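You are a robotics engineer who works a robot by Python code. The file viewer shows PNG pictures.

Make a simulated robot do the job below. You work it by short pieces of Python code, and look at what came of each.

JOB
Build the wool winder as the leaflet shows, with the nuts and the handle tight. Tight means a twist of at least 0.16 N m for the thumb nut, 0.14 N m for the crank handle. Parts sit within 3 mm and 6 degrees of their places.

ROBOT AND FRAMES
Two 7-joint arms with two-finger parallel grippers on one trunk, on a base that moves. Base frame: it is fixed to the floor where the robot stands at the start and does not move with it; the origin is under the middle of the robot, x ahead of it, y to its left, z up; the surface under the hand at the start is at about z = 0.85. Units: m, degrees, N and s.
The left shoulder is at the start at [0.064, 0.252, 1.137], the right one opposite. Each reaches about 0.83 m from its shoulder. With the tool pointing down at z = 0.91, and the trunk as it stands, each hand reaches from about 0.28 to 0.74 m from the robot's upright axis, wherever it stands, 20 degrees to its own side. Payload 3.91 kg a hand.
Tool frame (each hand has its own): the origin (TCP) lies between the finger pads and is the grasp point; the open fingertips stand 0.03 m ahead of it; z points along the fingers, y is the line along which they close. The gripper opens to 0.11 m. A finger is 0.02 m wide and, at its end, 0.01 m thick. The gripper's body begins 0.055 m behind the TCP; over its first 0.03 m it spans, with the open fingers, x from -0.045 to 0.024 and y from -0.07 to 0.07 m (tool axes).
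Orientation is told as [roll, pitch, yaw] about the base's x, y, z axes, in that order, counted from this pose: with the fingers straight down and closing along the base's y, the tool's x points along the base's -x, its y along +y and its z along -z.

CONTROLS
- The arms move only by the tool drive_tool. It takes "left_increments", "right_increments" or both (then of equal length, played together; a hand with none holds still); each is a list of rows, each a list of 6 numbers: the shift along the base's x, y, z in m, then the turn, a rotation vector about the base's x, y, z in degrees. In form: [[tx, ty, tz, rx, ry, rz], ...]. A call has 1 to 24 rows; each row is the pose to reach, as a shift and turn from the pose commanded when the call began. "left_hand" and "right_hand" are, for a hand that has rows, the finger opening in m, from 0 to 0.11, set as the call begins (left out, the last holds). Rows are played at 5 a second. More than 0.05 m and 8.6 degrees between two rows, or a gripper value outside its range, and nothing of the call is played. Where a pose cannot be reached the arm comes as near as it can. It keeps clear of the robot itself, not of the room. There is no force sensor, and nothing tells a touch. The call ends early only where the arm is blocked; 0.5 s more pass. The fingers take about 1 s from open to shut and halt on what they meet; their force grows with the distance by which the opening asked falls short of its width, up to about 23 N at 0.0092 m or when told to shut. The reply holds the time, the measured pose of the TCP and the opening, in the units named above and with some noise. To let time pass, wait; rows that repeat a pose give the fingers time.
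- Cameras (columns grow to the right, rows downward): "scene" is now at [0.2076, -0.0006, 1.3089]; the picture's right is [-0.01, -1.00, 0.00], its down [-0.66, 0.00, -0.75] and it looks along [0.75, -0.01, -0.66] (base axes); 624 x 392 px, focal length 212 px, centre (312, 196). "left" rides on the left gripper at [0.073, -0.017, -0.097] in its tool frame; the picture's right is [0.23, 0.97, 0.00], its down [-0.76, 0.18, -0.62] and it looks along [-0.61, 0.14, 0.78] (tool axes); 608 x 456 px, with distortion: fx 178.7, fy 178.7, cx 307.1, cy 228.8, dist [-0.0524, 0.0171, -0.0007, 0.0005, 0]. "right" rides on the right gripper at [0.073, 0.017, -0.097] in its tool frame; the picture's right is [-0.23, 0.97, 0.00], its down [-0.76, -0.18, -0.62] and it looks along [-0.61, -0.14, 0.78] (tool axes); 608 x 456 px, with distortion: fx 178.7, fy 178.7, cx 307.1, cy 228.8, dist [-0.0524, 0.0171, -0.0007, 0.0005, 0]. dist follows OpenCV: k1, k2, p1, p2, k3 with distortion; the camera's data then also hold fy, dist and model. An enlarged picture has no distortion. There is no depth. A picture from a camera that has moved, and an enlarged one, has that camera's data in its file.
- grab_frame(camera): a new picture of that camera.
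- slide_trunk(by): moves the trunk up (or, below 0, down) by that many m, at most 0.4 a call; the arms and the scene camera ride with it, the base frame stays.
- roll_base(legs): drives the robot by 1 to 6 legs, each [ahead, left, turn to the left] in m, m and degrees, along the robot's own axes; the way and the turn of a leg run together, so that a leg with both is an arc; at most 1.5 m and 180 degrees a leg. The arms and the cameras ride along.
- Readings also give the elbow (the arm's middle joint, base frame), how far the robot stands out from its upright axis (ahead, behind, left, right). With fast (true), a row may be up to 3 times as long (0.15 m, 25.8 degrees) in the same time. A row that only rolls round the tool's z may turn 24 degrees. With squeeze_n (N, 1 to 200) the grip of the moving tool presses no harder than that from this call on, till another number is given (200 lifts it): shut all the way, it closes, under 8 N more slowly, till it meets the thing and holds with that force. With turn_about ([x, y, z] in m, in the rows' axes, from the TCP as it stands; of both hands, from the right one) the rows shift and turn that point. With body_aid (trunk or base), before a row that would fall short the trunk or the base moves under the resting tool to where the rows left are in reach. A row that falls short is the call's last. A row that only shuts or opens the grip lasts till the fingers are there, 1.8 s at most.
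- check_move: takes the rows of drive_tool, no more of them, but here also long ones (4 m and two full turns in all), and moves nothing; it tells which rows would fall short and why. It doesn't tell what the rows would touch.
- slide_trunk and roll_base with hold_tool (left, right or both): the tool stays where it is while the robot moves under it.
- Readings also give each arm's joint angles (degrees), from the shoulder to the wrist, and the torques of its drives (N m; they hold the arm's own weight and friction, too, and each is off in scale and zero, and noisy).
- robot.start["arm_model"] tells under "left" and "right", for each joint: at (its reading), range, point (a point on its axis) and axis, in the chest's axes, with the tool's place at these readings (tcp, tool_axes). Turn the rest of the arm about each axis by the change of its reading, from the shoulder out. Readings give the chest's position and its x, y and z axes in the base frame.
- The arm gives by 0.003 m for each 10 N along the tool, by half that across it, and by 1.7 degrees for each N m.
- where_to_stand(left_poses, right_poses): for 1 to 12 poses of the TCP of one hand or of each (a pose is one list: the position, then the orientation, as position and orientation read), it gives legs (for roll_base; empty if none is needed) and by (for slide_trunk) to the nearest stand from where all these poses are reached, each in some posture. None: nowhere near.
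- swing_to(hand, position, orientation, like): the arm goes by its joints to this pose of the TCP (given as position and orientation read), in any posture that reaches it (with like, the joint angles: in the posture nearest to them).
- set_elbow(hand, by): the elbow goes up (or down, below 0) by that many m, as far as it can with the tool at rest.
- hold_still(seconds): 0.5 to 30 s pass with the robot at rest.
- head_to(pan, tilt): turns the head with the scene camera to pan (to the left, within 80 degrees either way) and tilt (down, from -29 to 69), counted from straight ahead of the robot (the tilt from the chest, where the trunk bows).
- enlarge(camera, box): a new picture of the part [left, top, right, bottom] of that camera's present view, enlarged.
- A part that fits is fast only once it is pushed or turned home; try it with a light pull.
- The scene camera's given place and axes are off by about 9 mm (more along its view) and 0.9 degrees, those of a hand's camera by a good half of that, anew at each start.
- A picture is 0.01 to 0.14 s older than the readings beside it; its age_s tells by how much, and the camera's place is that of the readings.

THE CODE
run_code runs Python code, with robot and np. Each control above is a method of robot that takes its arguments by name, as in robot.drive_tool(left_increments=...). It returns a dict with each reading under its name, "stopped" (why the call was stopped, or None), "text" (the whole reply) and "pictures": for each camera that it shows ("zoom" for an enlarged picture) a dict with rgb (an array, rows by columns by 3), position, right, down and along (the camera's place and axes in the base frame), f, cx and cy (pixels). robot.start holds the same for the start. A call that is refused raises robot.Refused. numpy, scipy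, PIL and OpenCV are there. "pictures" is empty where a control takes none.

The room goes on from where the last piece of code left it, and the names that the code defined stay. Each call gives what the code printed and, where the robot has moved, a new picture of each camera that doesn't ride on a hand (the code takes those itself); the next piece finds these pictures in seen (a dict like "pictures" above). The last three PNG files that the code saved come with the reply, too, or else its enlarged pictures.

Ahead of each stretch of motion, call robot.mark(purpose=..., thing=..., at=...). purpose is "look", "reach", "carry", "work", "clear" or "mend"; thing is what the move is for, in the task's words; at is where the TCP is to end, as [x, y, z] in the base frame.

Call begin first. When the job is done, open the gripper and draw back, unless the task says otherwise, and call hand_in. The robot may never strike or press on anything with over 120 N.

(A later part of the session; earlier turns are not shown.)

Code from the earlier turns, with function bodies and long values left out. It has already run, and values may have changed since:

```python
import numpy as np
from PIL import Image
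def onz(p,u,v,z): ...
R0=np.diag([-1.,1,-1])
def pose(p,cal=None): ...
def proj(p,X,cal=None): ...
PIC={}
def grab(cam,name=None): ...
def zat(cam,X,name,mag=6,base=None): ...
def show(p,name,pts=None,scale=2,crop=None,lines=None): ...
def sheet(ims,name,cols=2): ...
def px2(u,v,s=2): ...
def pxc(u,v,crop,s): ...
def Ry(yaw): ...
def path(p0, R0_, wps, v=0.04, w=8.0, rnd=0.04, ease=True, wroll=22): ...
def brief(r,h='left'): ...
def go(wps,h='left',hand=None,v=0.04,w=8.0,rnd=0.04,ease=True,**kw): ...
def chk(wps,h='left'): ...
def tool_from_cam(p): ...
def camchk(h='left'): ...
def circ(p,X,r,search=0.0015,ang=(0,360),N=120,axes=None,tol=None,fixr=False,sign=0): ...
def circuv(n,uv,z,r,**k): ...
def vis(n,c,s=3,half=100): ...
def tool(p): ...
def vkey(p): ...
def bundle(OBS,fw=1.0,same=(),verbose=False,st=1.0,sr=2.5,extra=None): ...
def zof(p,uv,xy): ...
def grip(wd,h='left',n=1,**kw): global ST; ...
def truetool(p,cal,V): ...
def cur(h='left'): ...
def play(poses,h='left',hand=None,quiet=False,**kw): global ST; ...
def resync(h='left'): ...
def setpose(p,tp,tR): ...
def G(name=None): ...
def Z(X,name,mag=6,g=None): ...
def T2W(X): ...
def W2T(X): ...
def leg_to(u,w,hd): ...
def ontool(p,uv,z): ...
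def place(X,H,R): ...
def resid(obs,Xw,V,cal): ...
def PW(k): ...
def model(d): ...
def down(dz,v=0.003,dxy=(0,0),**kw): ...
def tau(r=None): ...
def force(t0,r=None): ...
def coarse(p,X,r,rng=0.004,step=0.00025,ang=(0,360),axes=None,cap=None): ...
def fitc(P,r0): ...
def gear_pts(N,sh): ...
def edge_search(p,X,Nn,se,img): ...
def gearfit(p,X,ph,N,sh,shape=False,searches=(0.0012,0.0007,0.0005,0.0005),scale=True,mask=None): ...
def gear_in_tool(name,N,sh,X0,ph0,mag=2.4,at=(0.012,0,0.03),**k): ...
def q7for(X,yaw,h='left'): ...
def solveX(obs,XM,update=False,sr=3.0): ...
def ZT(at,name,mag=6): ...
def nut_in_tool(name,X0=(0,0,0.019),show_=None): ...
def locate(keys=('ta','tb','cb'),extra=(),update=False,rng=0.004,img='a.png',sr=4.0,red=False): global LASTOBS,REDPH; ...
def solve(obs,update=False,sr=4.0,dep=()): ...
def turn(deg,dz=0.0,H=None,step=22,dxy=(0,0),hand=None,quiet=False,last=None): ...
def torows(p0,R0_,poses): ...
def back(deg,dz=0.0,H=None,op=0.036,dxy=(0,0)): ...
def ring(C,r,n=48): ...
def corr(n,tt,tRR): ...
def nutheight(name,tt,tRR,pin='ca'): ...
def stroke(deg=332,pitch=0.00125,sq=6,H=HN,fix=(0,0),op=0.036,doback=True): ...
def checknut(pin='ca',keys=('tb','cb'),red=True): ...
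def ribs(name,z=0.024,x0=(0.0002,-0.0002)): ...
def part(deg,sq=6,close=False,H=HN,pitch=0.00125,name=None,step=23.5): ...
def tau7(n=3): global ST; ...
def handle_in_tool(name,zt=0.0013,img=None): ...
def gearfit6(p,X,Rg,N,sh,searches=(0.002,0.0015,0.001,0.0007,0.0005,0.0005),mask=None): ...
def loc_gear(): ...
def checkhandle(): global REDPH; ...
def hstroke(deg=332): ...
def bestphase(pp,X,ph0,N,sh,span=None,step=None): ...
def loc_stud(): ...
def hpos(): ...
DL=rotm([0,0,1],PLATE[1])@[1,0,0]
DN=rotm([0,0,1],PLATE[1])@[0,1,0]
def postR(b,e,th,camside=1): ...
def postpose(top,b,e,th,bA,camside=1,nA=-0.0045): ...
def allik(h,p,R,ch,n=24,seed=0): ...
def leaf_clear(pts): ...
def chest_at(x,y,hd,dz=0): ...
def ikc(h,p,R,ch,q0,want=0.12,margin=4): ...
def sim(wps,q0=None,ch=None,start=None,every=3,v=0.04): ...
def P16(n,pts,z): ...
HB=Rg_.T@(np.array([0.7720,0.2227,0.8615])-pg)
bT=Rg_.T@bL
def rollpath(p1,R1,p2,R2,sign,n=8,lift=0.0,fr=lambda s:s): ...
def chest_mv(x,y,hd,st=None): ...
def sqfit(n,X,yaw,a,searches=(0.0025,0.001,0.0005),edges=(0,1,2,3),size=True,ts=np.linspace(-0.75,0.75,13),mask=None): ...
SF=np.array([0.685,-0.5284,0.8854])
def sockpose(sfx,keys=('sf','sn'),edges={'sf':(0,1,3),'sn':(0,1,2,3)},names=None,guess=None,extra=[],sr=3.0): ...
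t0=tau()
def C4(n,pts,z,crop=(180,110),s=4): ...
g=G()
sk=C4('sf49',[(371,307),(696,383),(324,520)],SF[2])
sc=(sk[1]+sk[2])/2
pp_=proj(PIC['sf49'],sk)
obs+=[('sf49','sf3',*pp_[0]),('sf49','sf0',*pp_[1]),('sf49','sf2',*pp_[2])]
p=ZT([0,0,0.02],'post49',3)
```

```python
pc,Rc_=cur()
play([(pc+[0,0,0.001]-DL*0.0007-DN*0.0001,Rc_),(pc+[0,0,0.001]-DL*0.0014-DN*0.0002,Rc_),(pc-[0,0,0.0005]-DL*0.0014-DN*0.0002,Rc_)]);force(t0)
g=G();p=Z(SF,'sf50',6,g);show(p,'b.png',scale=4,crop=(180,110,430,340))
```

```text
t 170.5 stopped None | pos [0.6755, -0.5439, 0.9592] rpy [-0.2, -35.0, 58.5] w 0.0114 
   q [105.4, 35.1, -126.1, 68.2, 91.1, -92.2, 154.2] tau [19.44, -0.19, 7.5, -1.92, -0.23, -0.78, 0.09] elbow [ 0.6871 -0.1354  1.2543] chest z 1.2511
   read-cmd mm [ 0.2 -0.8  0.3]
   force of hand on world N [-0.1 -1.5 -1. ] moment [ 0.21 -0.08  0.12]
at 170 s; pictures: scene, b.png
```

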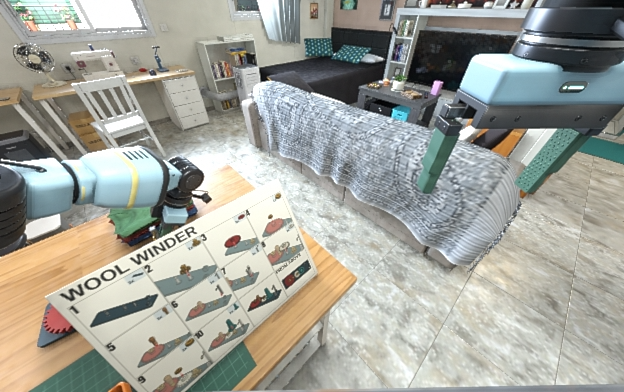

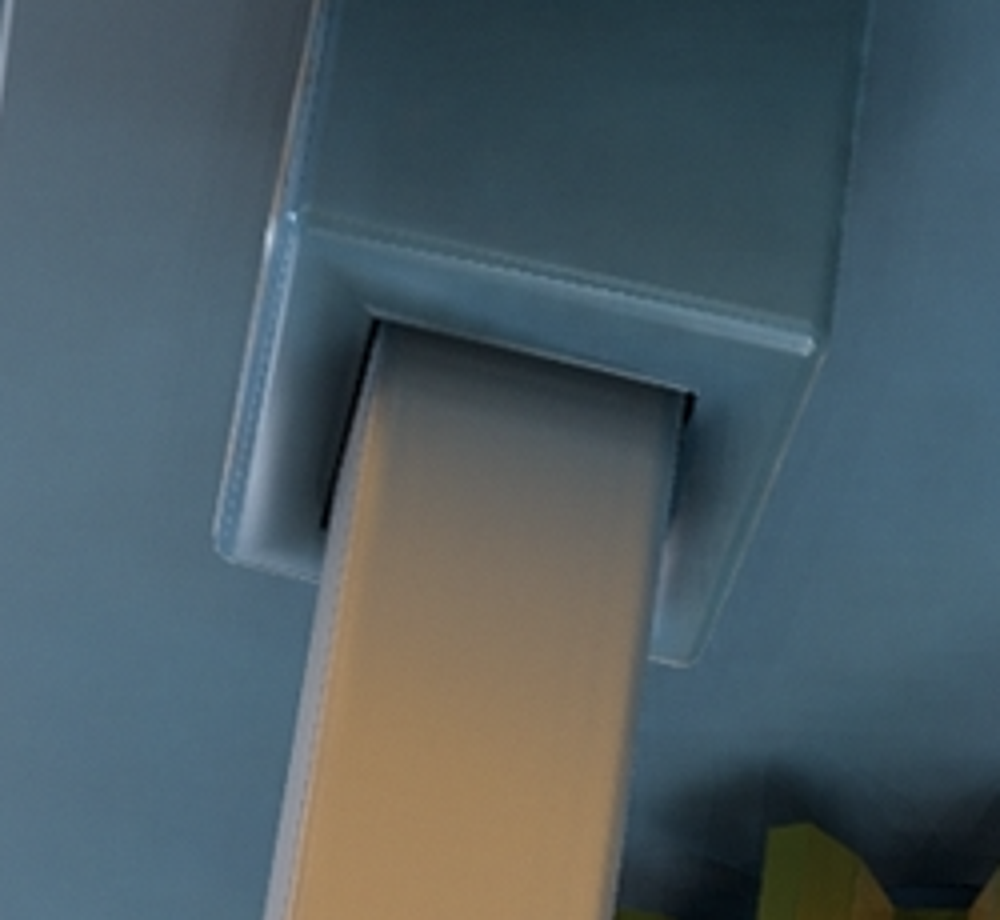

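```python
robot.mark(purpose='work',thing='long yarn guide post',at=(cur()[0]-[0,0,0.02]).tolist())
down(0.014,v=0.004,dxy=tuple(DL[:2]*0.0003));force(t0)
p=ZT([0,0,0.02],'post51',3);show(p,'a.png',scale=1.6)
g=G();p=Z(SF,'sf51',6,g);show(p,'b.png',scale=2)
```

```text
t 171.8 stopped None | pos [0.6749, -0.5442, 0.9446] rpy [-0.3, -35.0, 58.6] w 0.0113 
   q [103.6, 34.4, -125.9, 66.9, 90.6, -91.2, 154.3] tau [19.4, -0.17, 7.06, -1.77, -0.18, -0.81, 0.09] elbow [ 0.6804 -0.1395  1.2458] chest z 1.2511
   read-cmd mm [-0.2 -0.9 -0.3]
   force of hand on world N [-0.3 -0.8 -1.3] moment [ 0.18 -0.1   0.09]
at 172 s; pictures: scene, a.png, b.png
```

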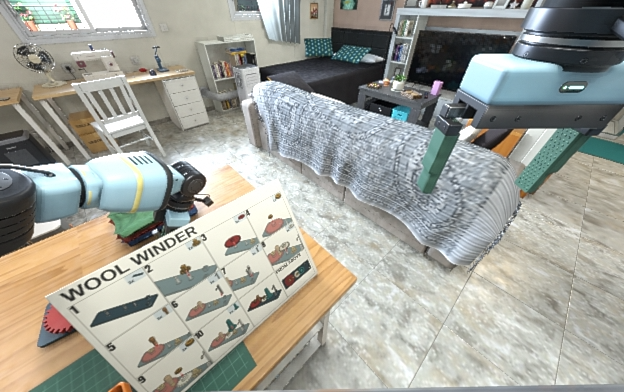

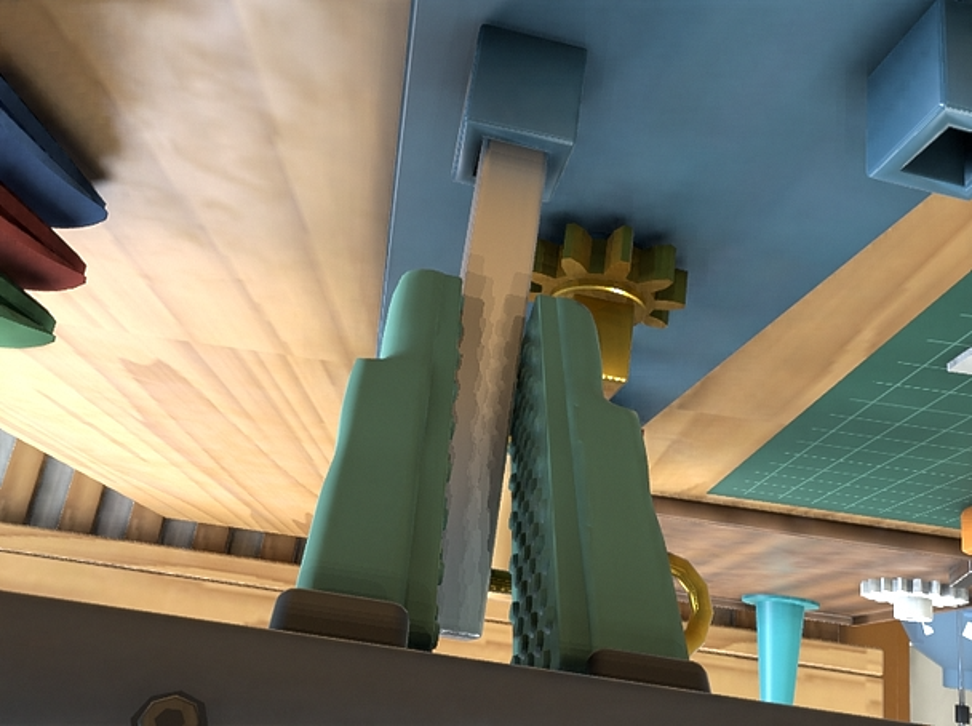

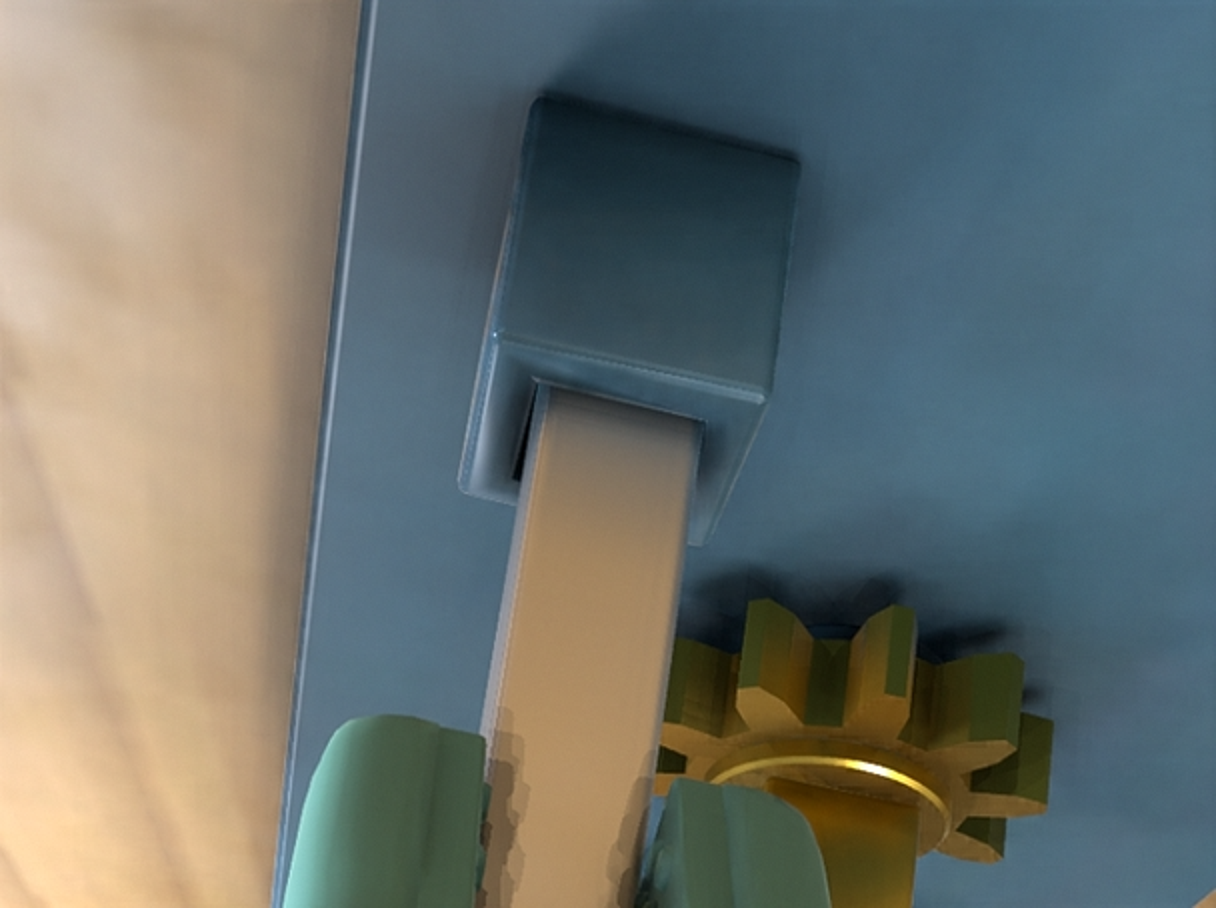

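```python
p=PIC['sf51'];a_=onz(p,497/2,335/2,SF[2]);b_=onz(p,768/2,400/2,SF[2]);print(np.linalg.norm(a_-b_),zof(p,(538/2,95/2),a_),zof(p,(800/2,157/2),b_))
def sockdepth(name,uvs,HB,bT):
    p=dict(PIC[name]);o=pose(p)[0];pc,Rc_=PIC[name]['cmd'];nT=np.array([bT[2],0,-bT[0]]);out=[]
    for uv_ in uvs:
        d=onz(p,*uv_,0.5)-o;oT=Rc_.T@(o-pc);dT=Rc_.T@d;s=((HB+nT*0.00625-oT)@nT)/(dT@nT);out.append((HB-(oT+s*dT))@bT*1000)
    return np.round(out,2)
PIC['sf51']['cmd']=cur();print(sockdepth('sf51',[(535/2,381/2),(706/2,422/2)],HB,bT))
t0=tau();down(0.008,v=0.003);force(t0)
p=ZT([0,0,0.02],'post52',3);show(p,'a.png',scale=1.6)
g=G();p=Z(SF,'sf52',6,g);show(p,'b.png',scale=2);p['cmd']=cur()
```

```text
0.019673137274445997 (np.float64(0.8645020608149425), np.float64(7.814057284798863e-05)) (np.float64(0.8640463345431422), np.float64(7.382022852014292e-05))
[15.99 16.05]
t 172.7 stopped None | pos [0.6743, -0.5436, 0.9388] rpy [-0.3, -35.1, 58.6] w 0.0113 
   q [102.7, 34.0, -125.8, 66.0, 90.4, -90.8, 154.1] tau [17.58, -0.16, 6.19, -1.44, -0.05, 0.03, 0.11] elbow [ 0.6839 -0.1415  1.2416] chest z 1.2512
   read-cmd mm [-0.8 -0.3  1.9]
   force of hand on world N [ 0.9 -0.9 -5.6] moment [-0.12  0.04  0.  ]
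at 173 s; pictures: scene, a.png, b.png
```

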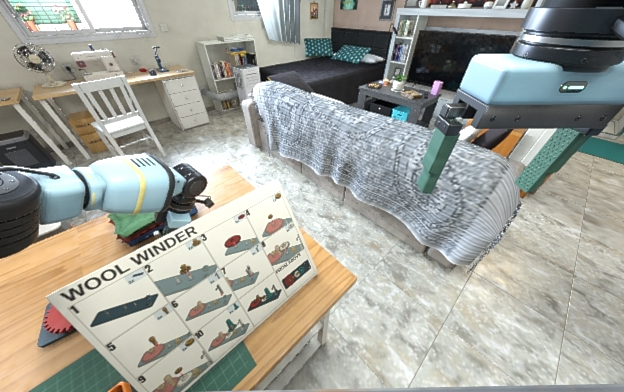

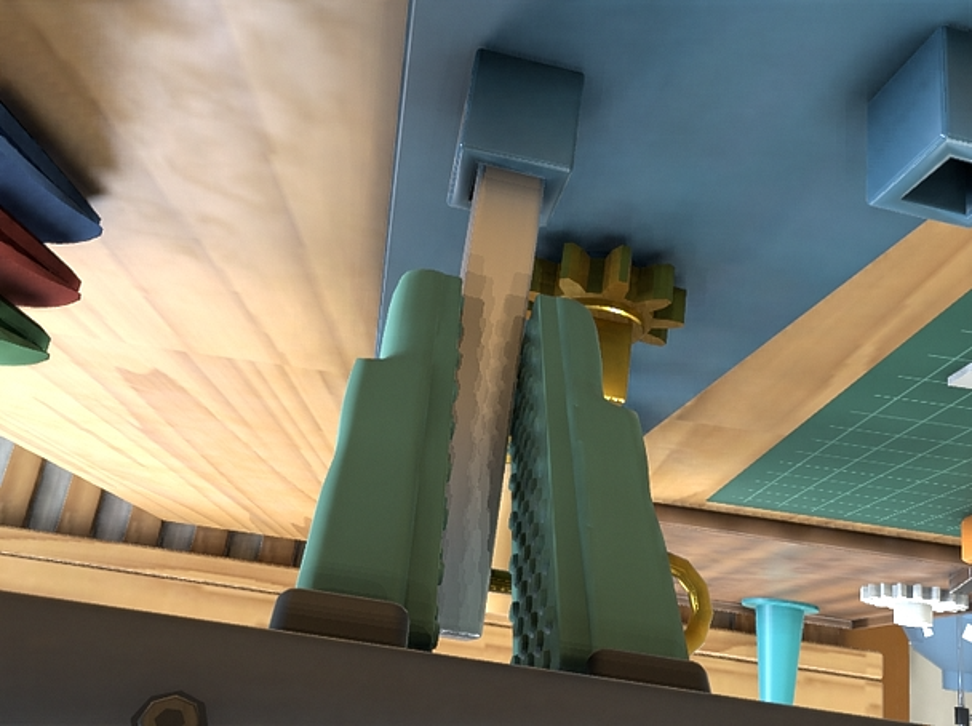

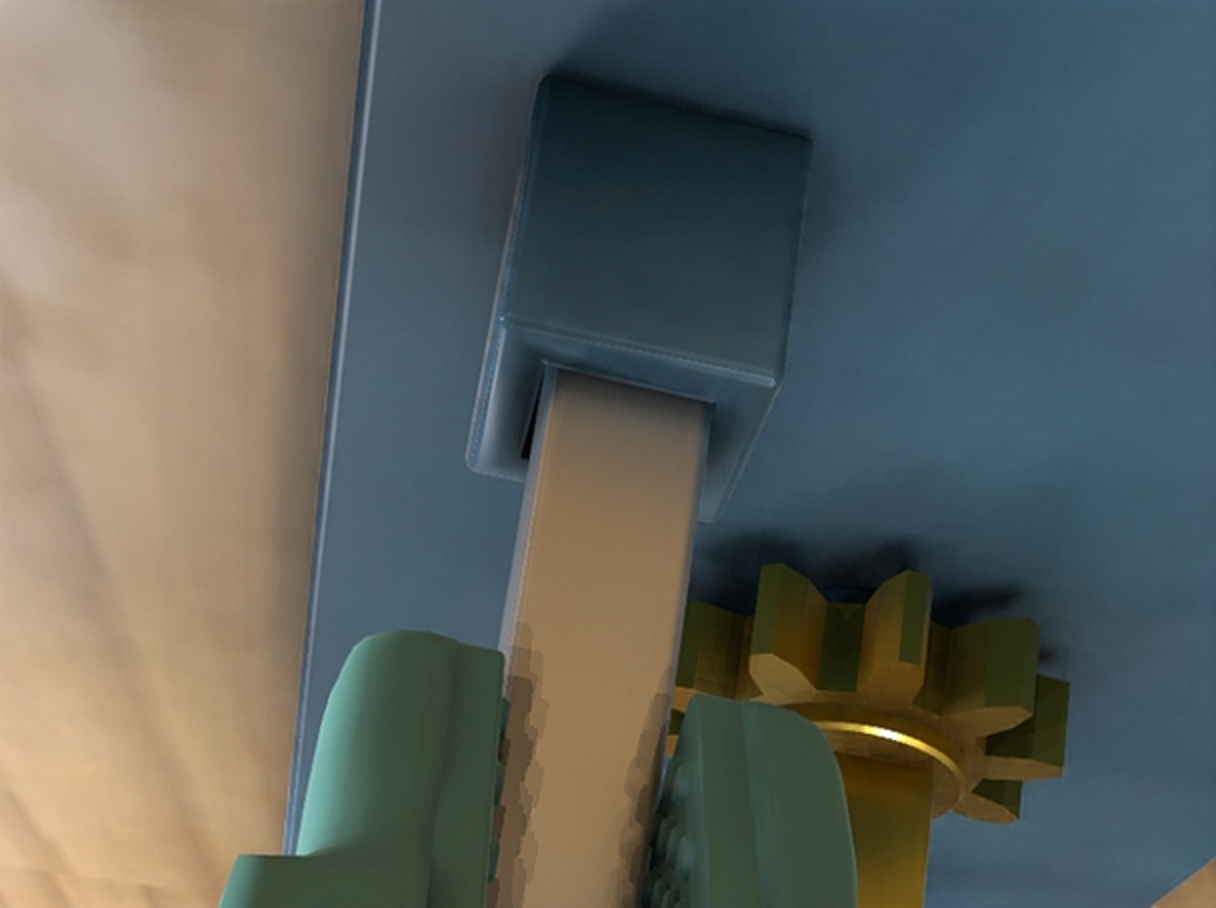

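```python
print(sockdepth('sf52',[(544/2,364/2),(716/2,404/2)],HB,bT))
def rimdepth(name,X,HB,bT,g=None,img=None):
    p=Z(X,name,6,g);p['cmd']=cur();pc,Rc_=cur();nT=np.array([bT[2],0,-bT[0]]);return p
down(0.003,v=0.003);force(t0)
def rimview(name,HB,bT,d0):
    nT=np.array([bT[2],0,-bT[0]]);at=HB-bT*d0+nT*0.00625;p=ZT(at,name,6)
    L=[proj(p,np.array([R0@(HB-bT*d+nT*0.00625+[0,s*0.009,0]) for s in (-1,1)])) for d in (d0-0.002,d0,d0+0.002)]
    return show(p,None,scale=3,crop=(200,130,410,310),pts=np.concatenate(L))
im1=rimview('rim53',HB,bT,0.0215);im1.save('a.png')
p=ZT([0,0,0.02],'post53',3);show(p,'b.png',scale=1.6)
```

```text
[21.73 21.75]
t 173.3 stopped None | pos [0.6741, -0.5438, 0.9387] rpy [-0.3, -35.4, 58.7] w 0.0113 
   q [102.5, 33.7, -125.8, 65.6, 90.4, -91.0, 154.1] tau [14.87, -0.42, 5.88, -1.09, 0.24, 1.18, 0.03] elbow [ 0.6831 -0.1441  1.2414] chest z 1.251
   read-cmd mm [-1.  -0.5  4.8]
   force of hand on world N [  1.9  -3.1 -12.6] moment [-0.17  0.24  0.02]
at 173 s; pictures: scene, a.png, b.png
```

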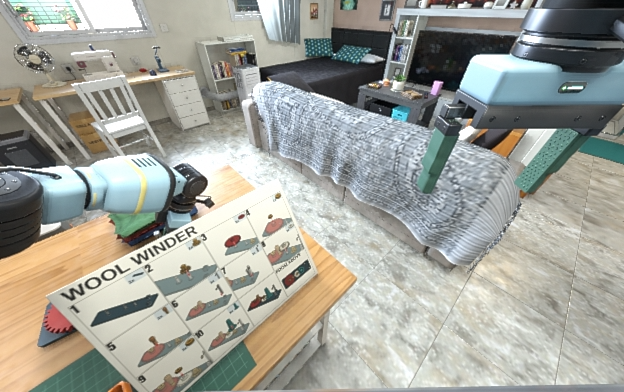

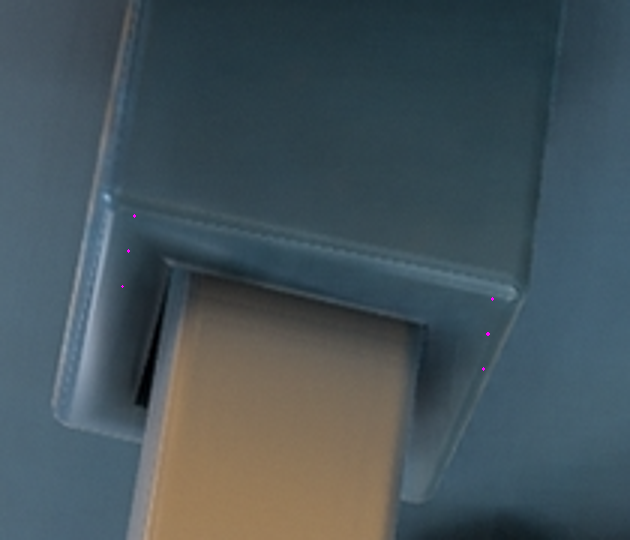

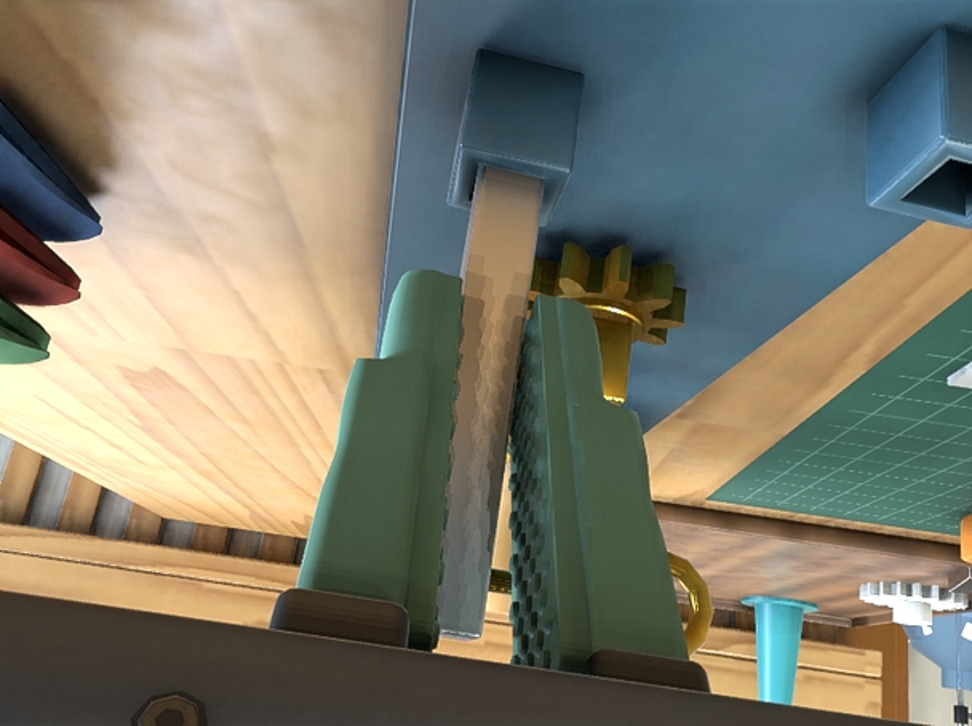

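```python
down(-0.0068,v=0.004);force(t0)
im2=rimview('rim54',HB,bT,0.0215);sheet([im1,im2],'a.png')
p=ZT([0,0,0.02],'post54',3);show(p,'b.png',scale=1.6)
```

```text
t 174.1 stopped None | pos [0.6751, -0.5434, 0.9419] rpy [-0.3, -34.9, 58.6] w 0.0113 
   q [103.2, 34.4, -125.5, 66.6, 90.3, -91.1, 154.2] tau [19.25, 0.21, 7.11, -1.88, -0.2, -0.87, 0.0] elbow [ 0.6805 -0.1399  1.2441] chest z 1.2516
   read-cmd mm [-0.  -0.1  1.2]
   force of hand on world N [0.5 0.4 0.2] moment [ 0.    0.1  -0.04]
at 174 s; pictures: scene, a.png, b.png
```

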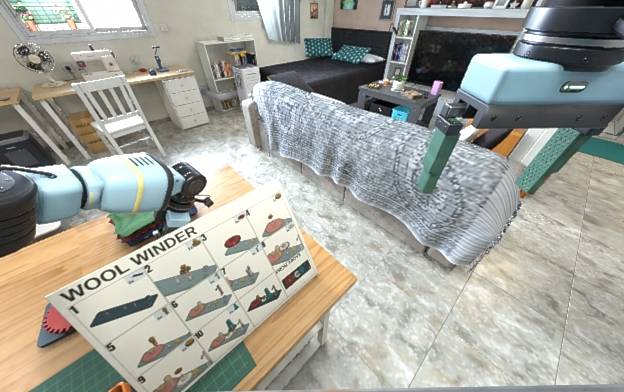

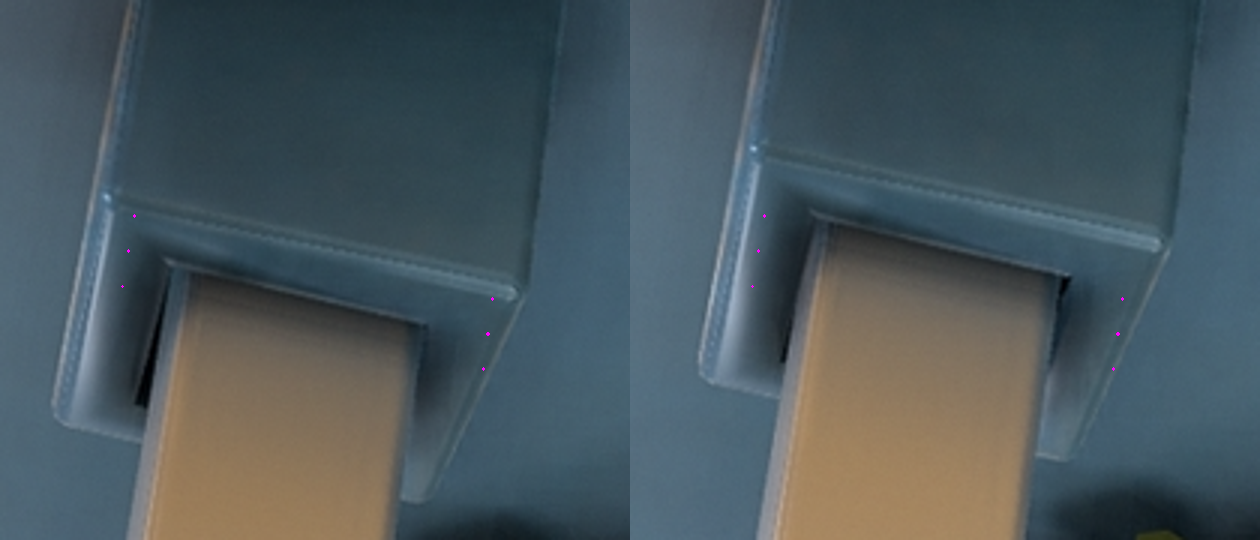

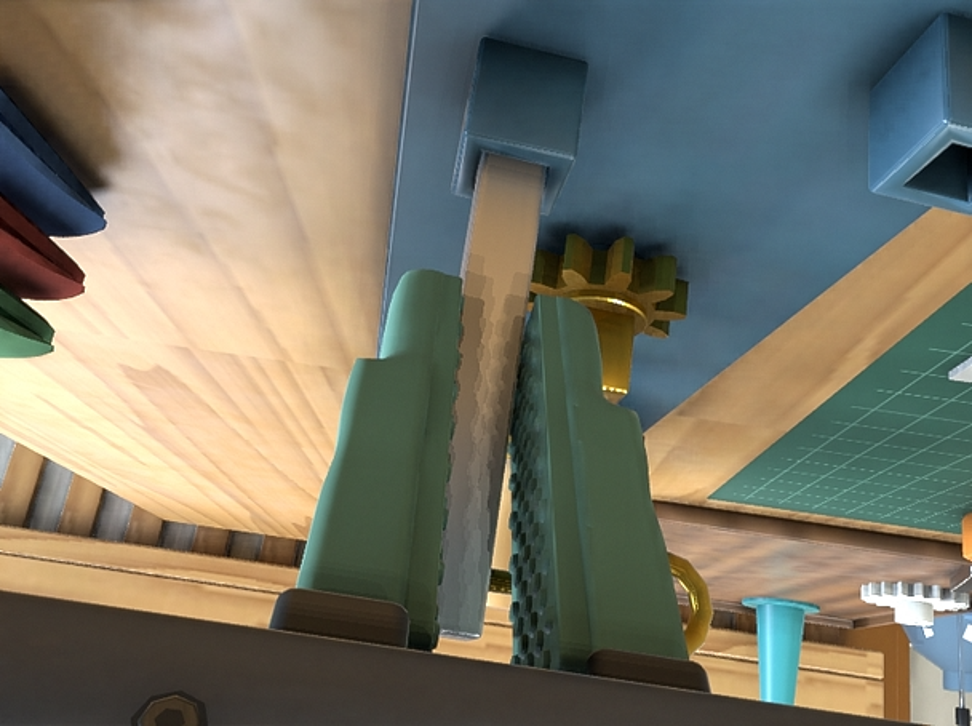

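```python
print([k for k in PIC if 'leaf' in k.lower() or k.startswith('z') or k.startswith('L')][:40])
ims=[]
for box in ([150,275,245,335],[210,245,305,305],[95,325,190,385],[160,310,255,370]):
    z=robot.enlarge(camera='scene',box=box)['pictures']['zoom'];ims.append(Image.fromarray(z['rgb'].astype(np.uint8)).resize((936,588),Image.BICUBIC))
sheet(ims,'a.png',2)
import os;print(os.listdir('.'))
```

```text
[]
['now.json', '.link', '.new', 'a.png', '.mark', 'c.png', '.shown', 'z.png', 'printed.txt', 'left.png', 'pics', 'b.png', 'right.png']
at 174 s; pictures: a.png
```

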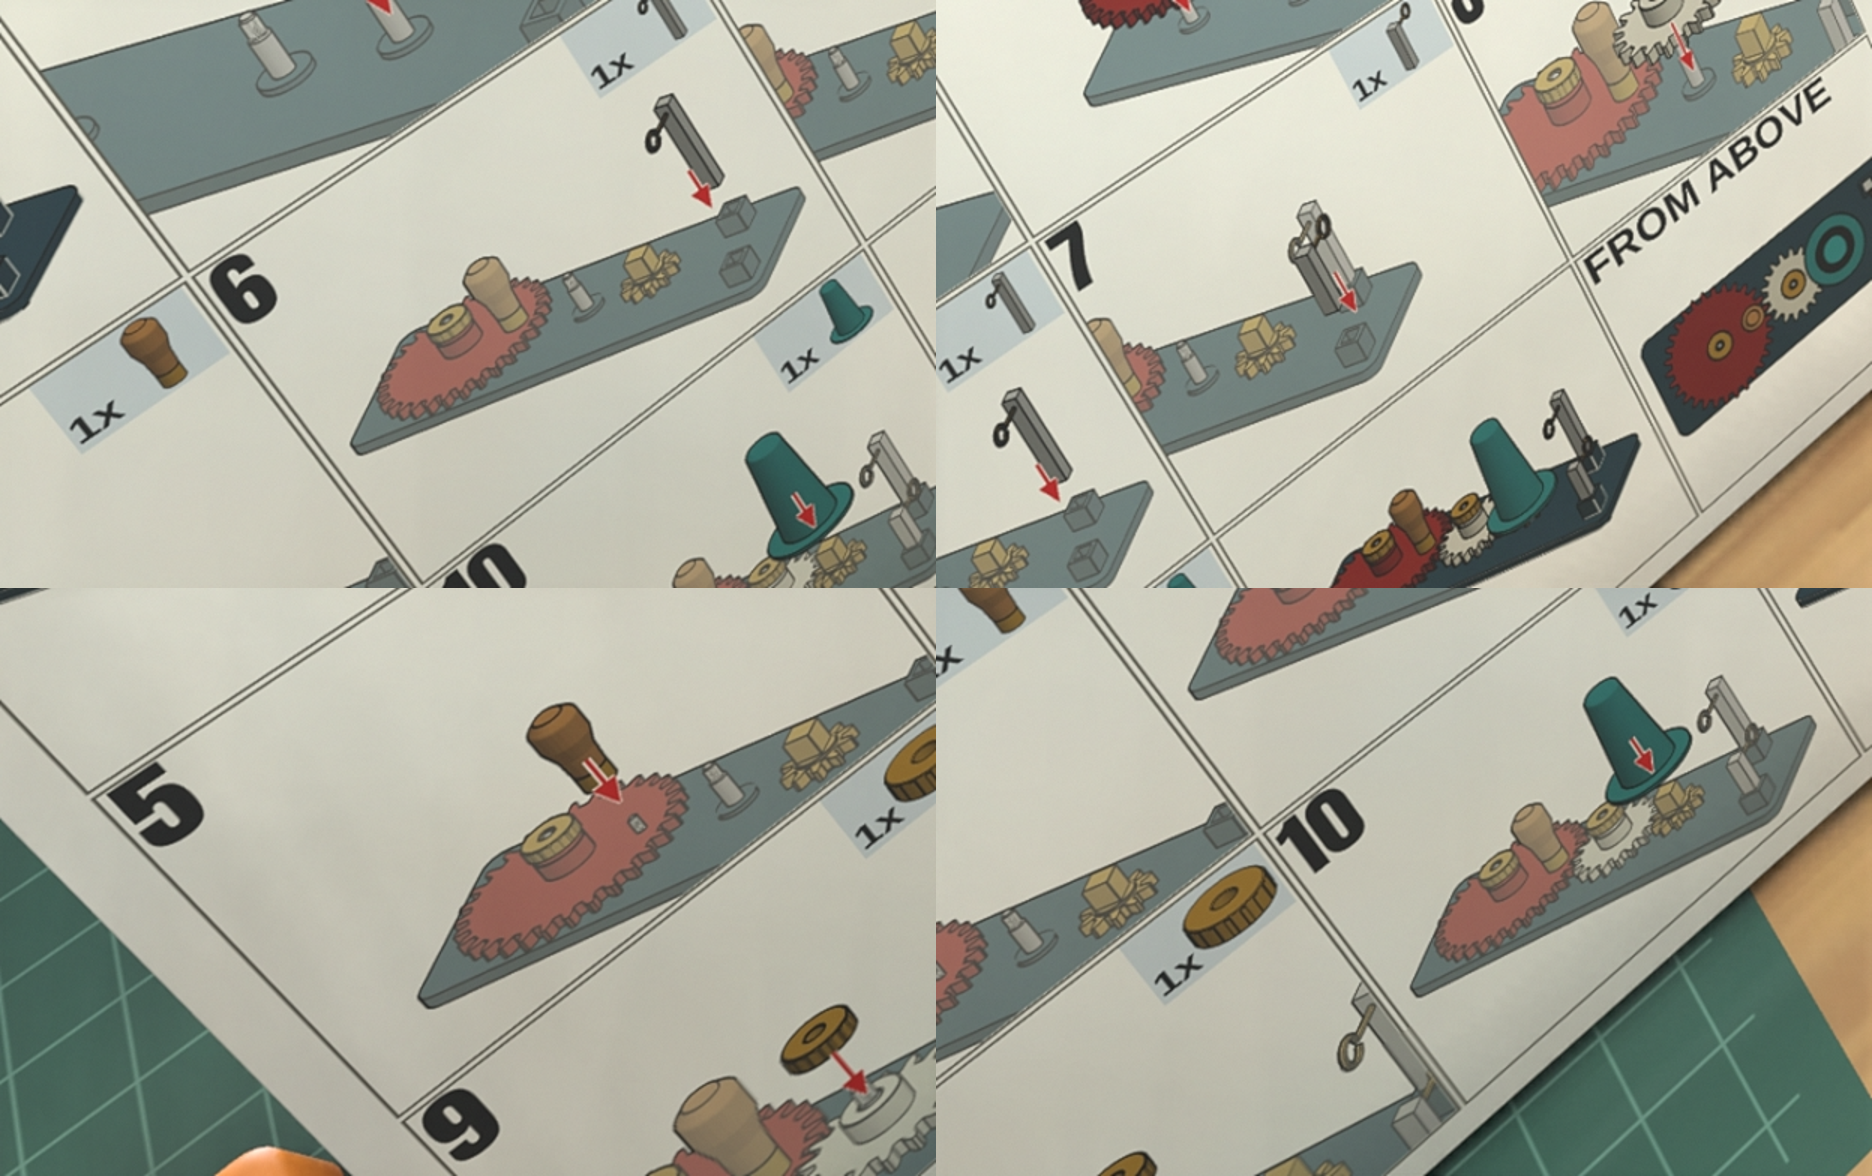

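```python
ims=[]
for box in ([255,245,320,300],[215,280,280,335]):
    z=robot.enlarge(camera='scene',box=box)['pictures']['zoom'];im=Image.fromarray(z['rgb'].astype(np.uint8));print(im.size);ims.append(im.resize((im.width*2,im.height*2),Image.BICUBIC))
sheet(ims,'a.png',2)
```

```text
(624, 392)
(624, 392)
at 174 s; pictures: none, as the robot has not moved
```

View a.png

```text
The path a.png is not an absolute path, it should start with `/`. Maybe you meant /a.png?
```

```python
sheet(ims,'c.png',1);print(os.getcwd())
```

```text
/workdir/runs/start0
at 174 s; pictures: c.png
```

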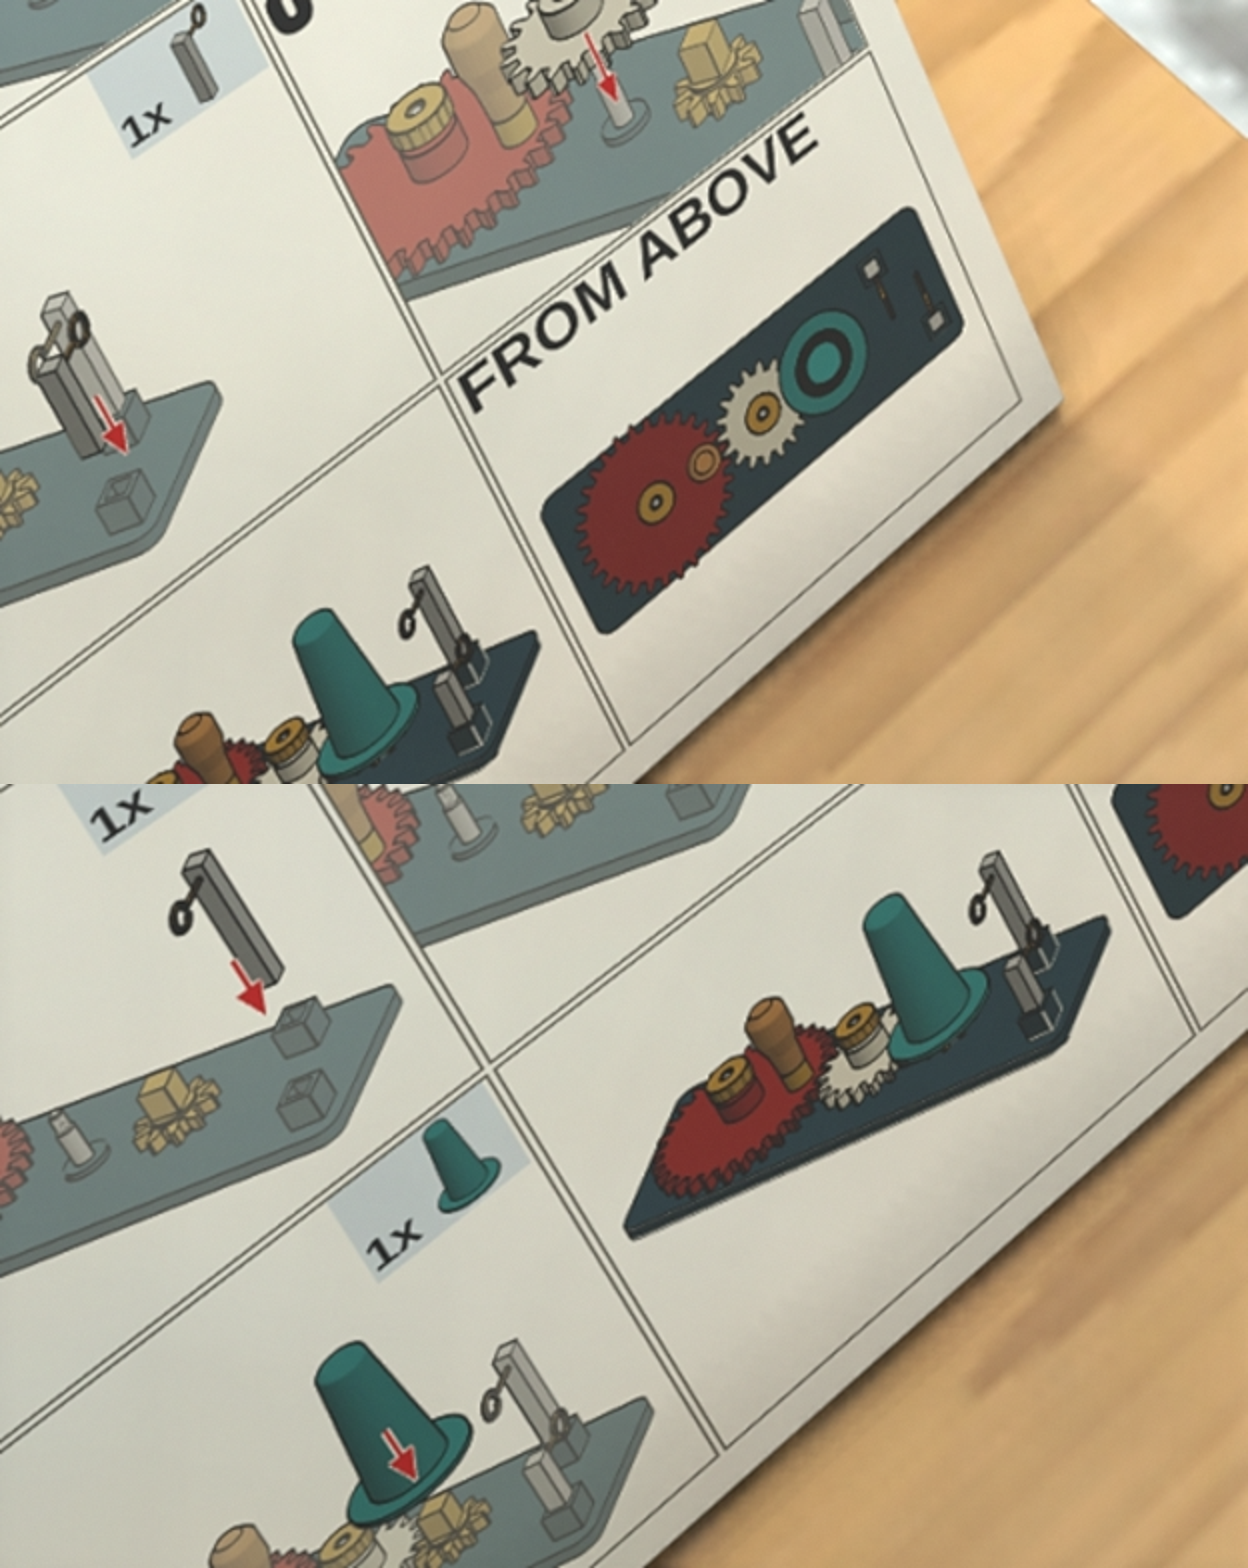

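```python
down(0.012,v=0.004,dxy=tuple(DN[:2]*0.0003-DL[:2]*0.0003));force(t0)
im3=rimview('rim55',HB,bT,0.0215);sheet([im1,im3],'a.png')
p=ZT([0,0,0.02],'post55',3);show(p,'b.png',scale=1.6)
```

```text
t 175.3 stopped None | pos [0.6751, -0.5452, 0.9368] rpy [-0.4, -35.8, 58.8] w 0.0115 
   q [101.9, 33.3, -125.4, 64.7, 90.0, -91.4, 153.9] tau [10.39, 0.6, 3.98, -0.12, 0.73, 3.34, 0.08] elbow [ 0.682  -0.1424  1.24  ] chest z 1.2521
   read-cmd mm [-0.4 -2.   8.1]
   force of hand on world N [  4.3  -4.  -26. ] moment [-0.73  0.51  0.02]
at 175 s; pictures: scene, a.png, b.png
```

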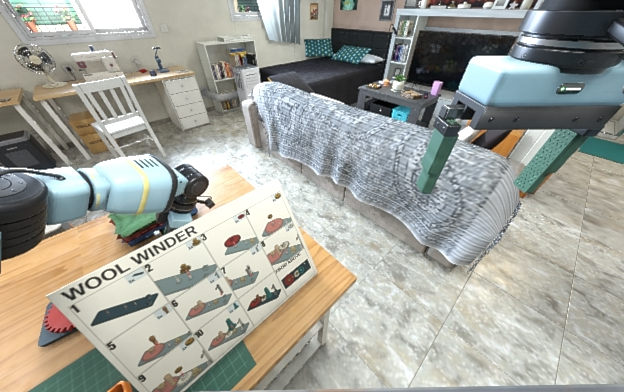

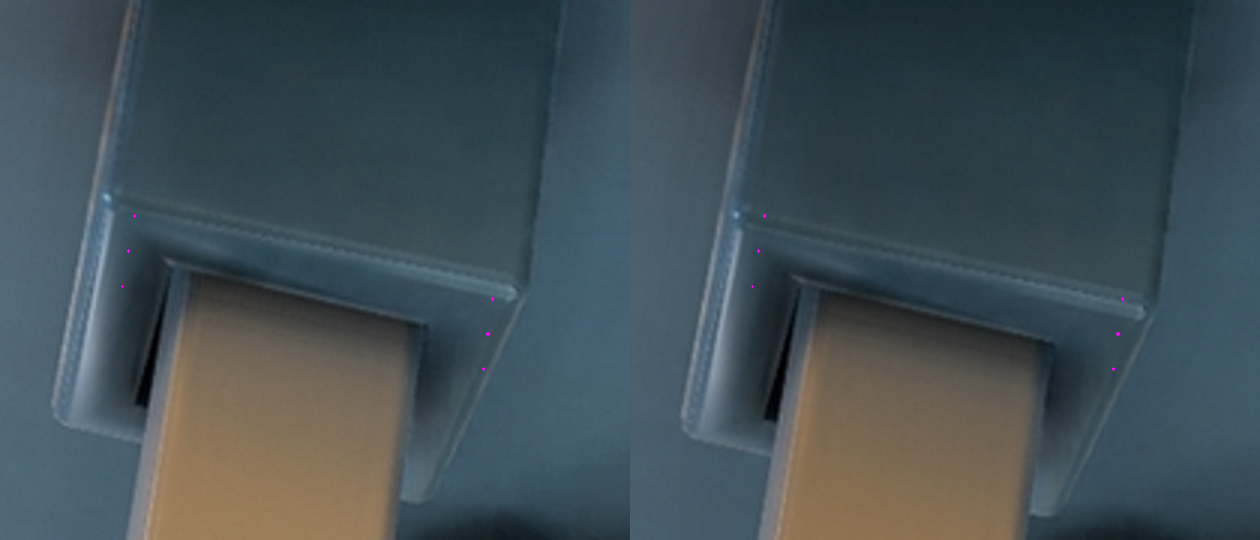

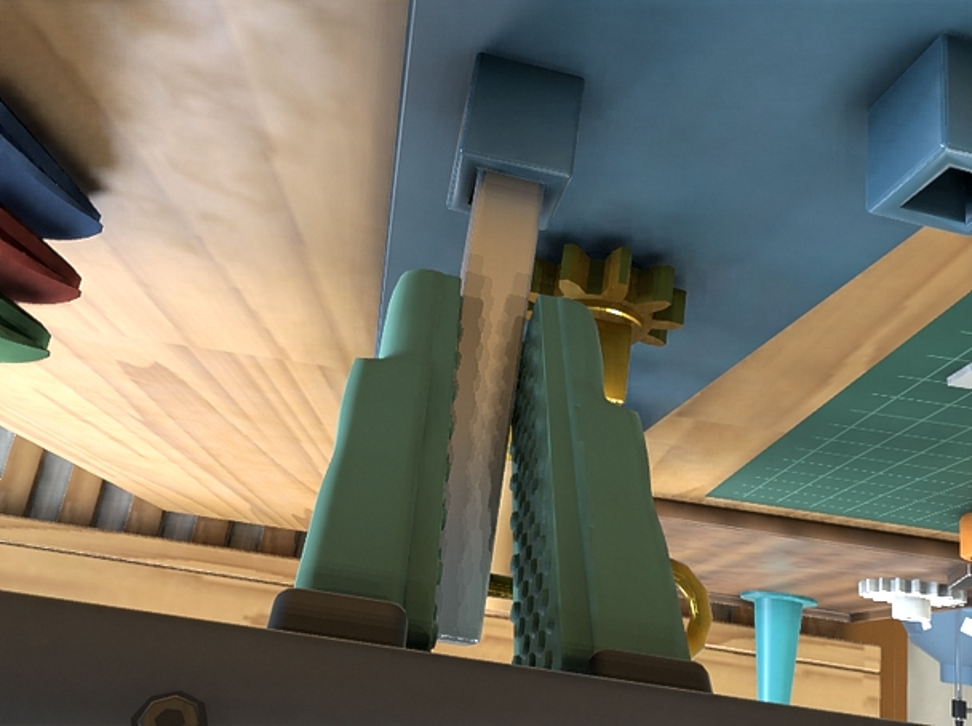

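```python
down(-0.0088,v=0.003);force(t0)
im4=rimview('rim56',HB,bT,0.0215);sheet([im3,im4],'a.png')
p=ZT([0,0,0.02],'post56',3);show(p,'b.png',scale=1.6)
```

```text
t 176.0 stopped None | pos [0.6745, -0.5434, 0.9371] rpy [-0.1, -34.9, 58.5] w 0.0115 
   q [102.4, 34.2, -125.1, 66.0, 89.9, -91.1, 154.1] tau [18.79, 0.74, 6.67, -1.53, -0.22, -0.19, 0.07] elbow [ 0.685  -0.14    1.2383] chest z 1.2516
   read-cmd mm [-1.  -0.2 -0.4]
   force of hand on world N [ 1.2  0.3 -2.7] moment [-0.34  0.1  -0.1 ]
at 176 s; pictures: scene, a.png, b.png
```

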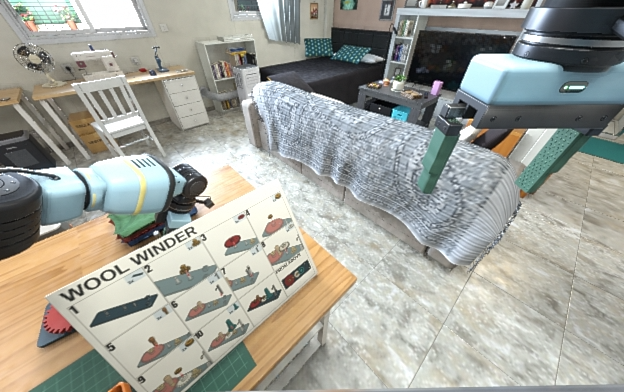

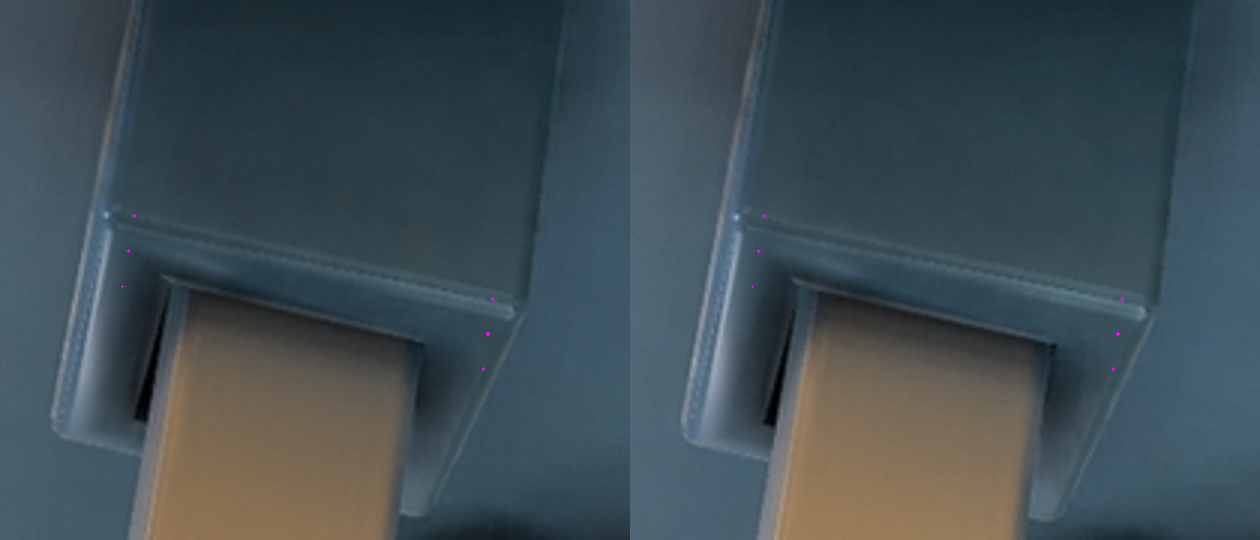

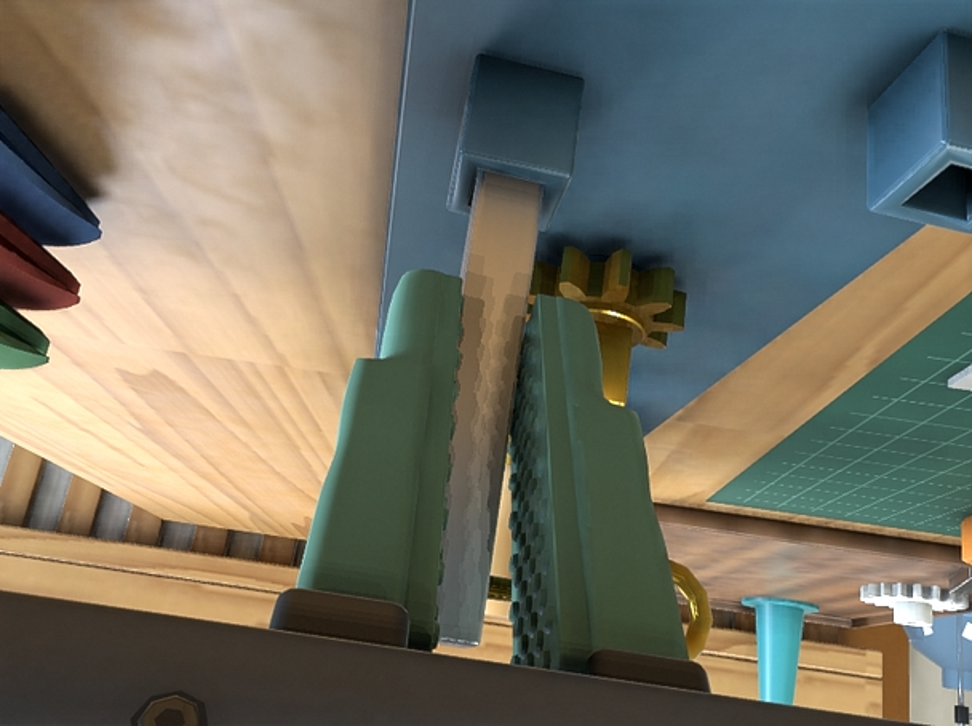

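```python
down(-0.002,v=0.002);force(t0)
im5=rimview('rim57',HB,bT,0.0215);sheet([im4,im5],'a.png')
```

```text
t 176.7 stopped None | pos [0.6745, -0.5435, 0.9394] rpy [-0.3, -34.9, 58.5] w 0.0115 
   q [102.6, 34.5, -125.1, 66.4, 89.8, -91.1, 154.2] tau [20.3, 0.6, 7.3, -1.85, -0.23, -0.98, -0.03] elbow [ 0.6838 -0.1394  1.241 ] chest z 1.2519
   read-cmd mm [-1.  -0.3 -0.1]
   force of hand on world N [0.4 1.1 2.1] moment [-0.17  0.17 -0.1 ]
at 177 s; pictures: scene, a.png
```

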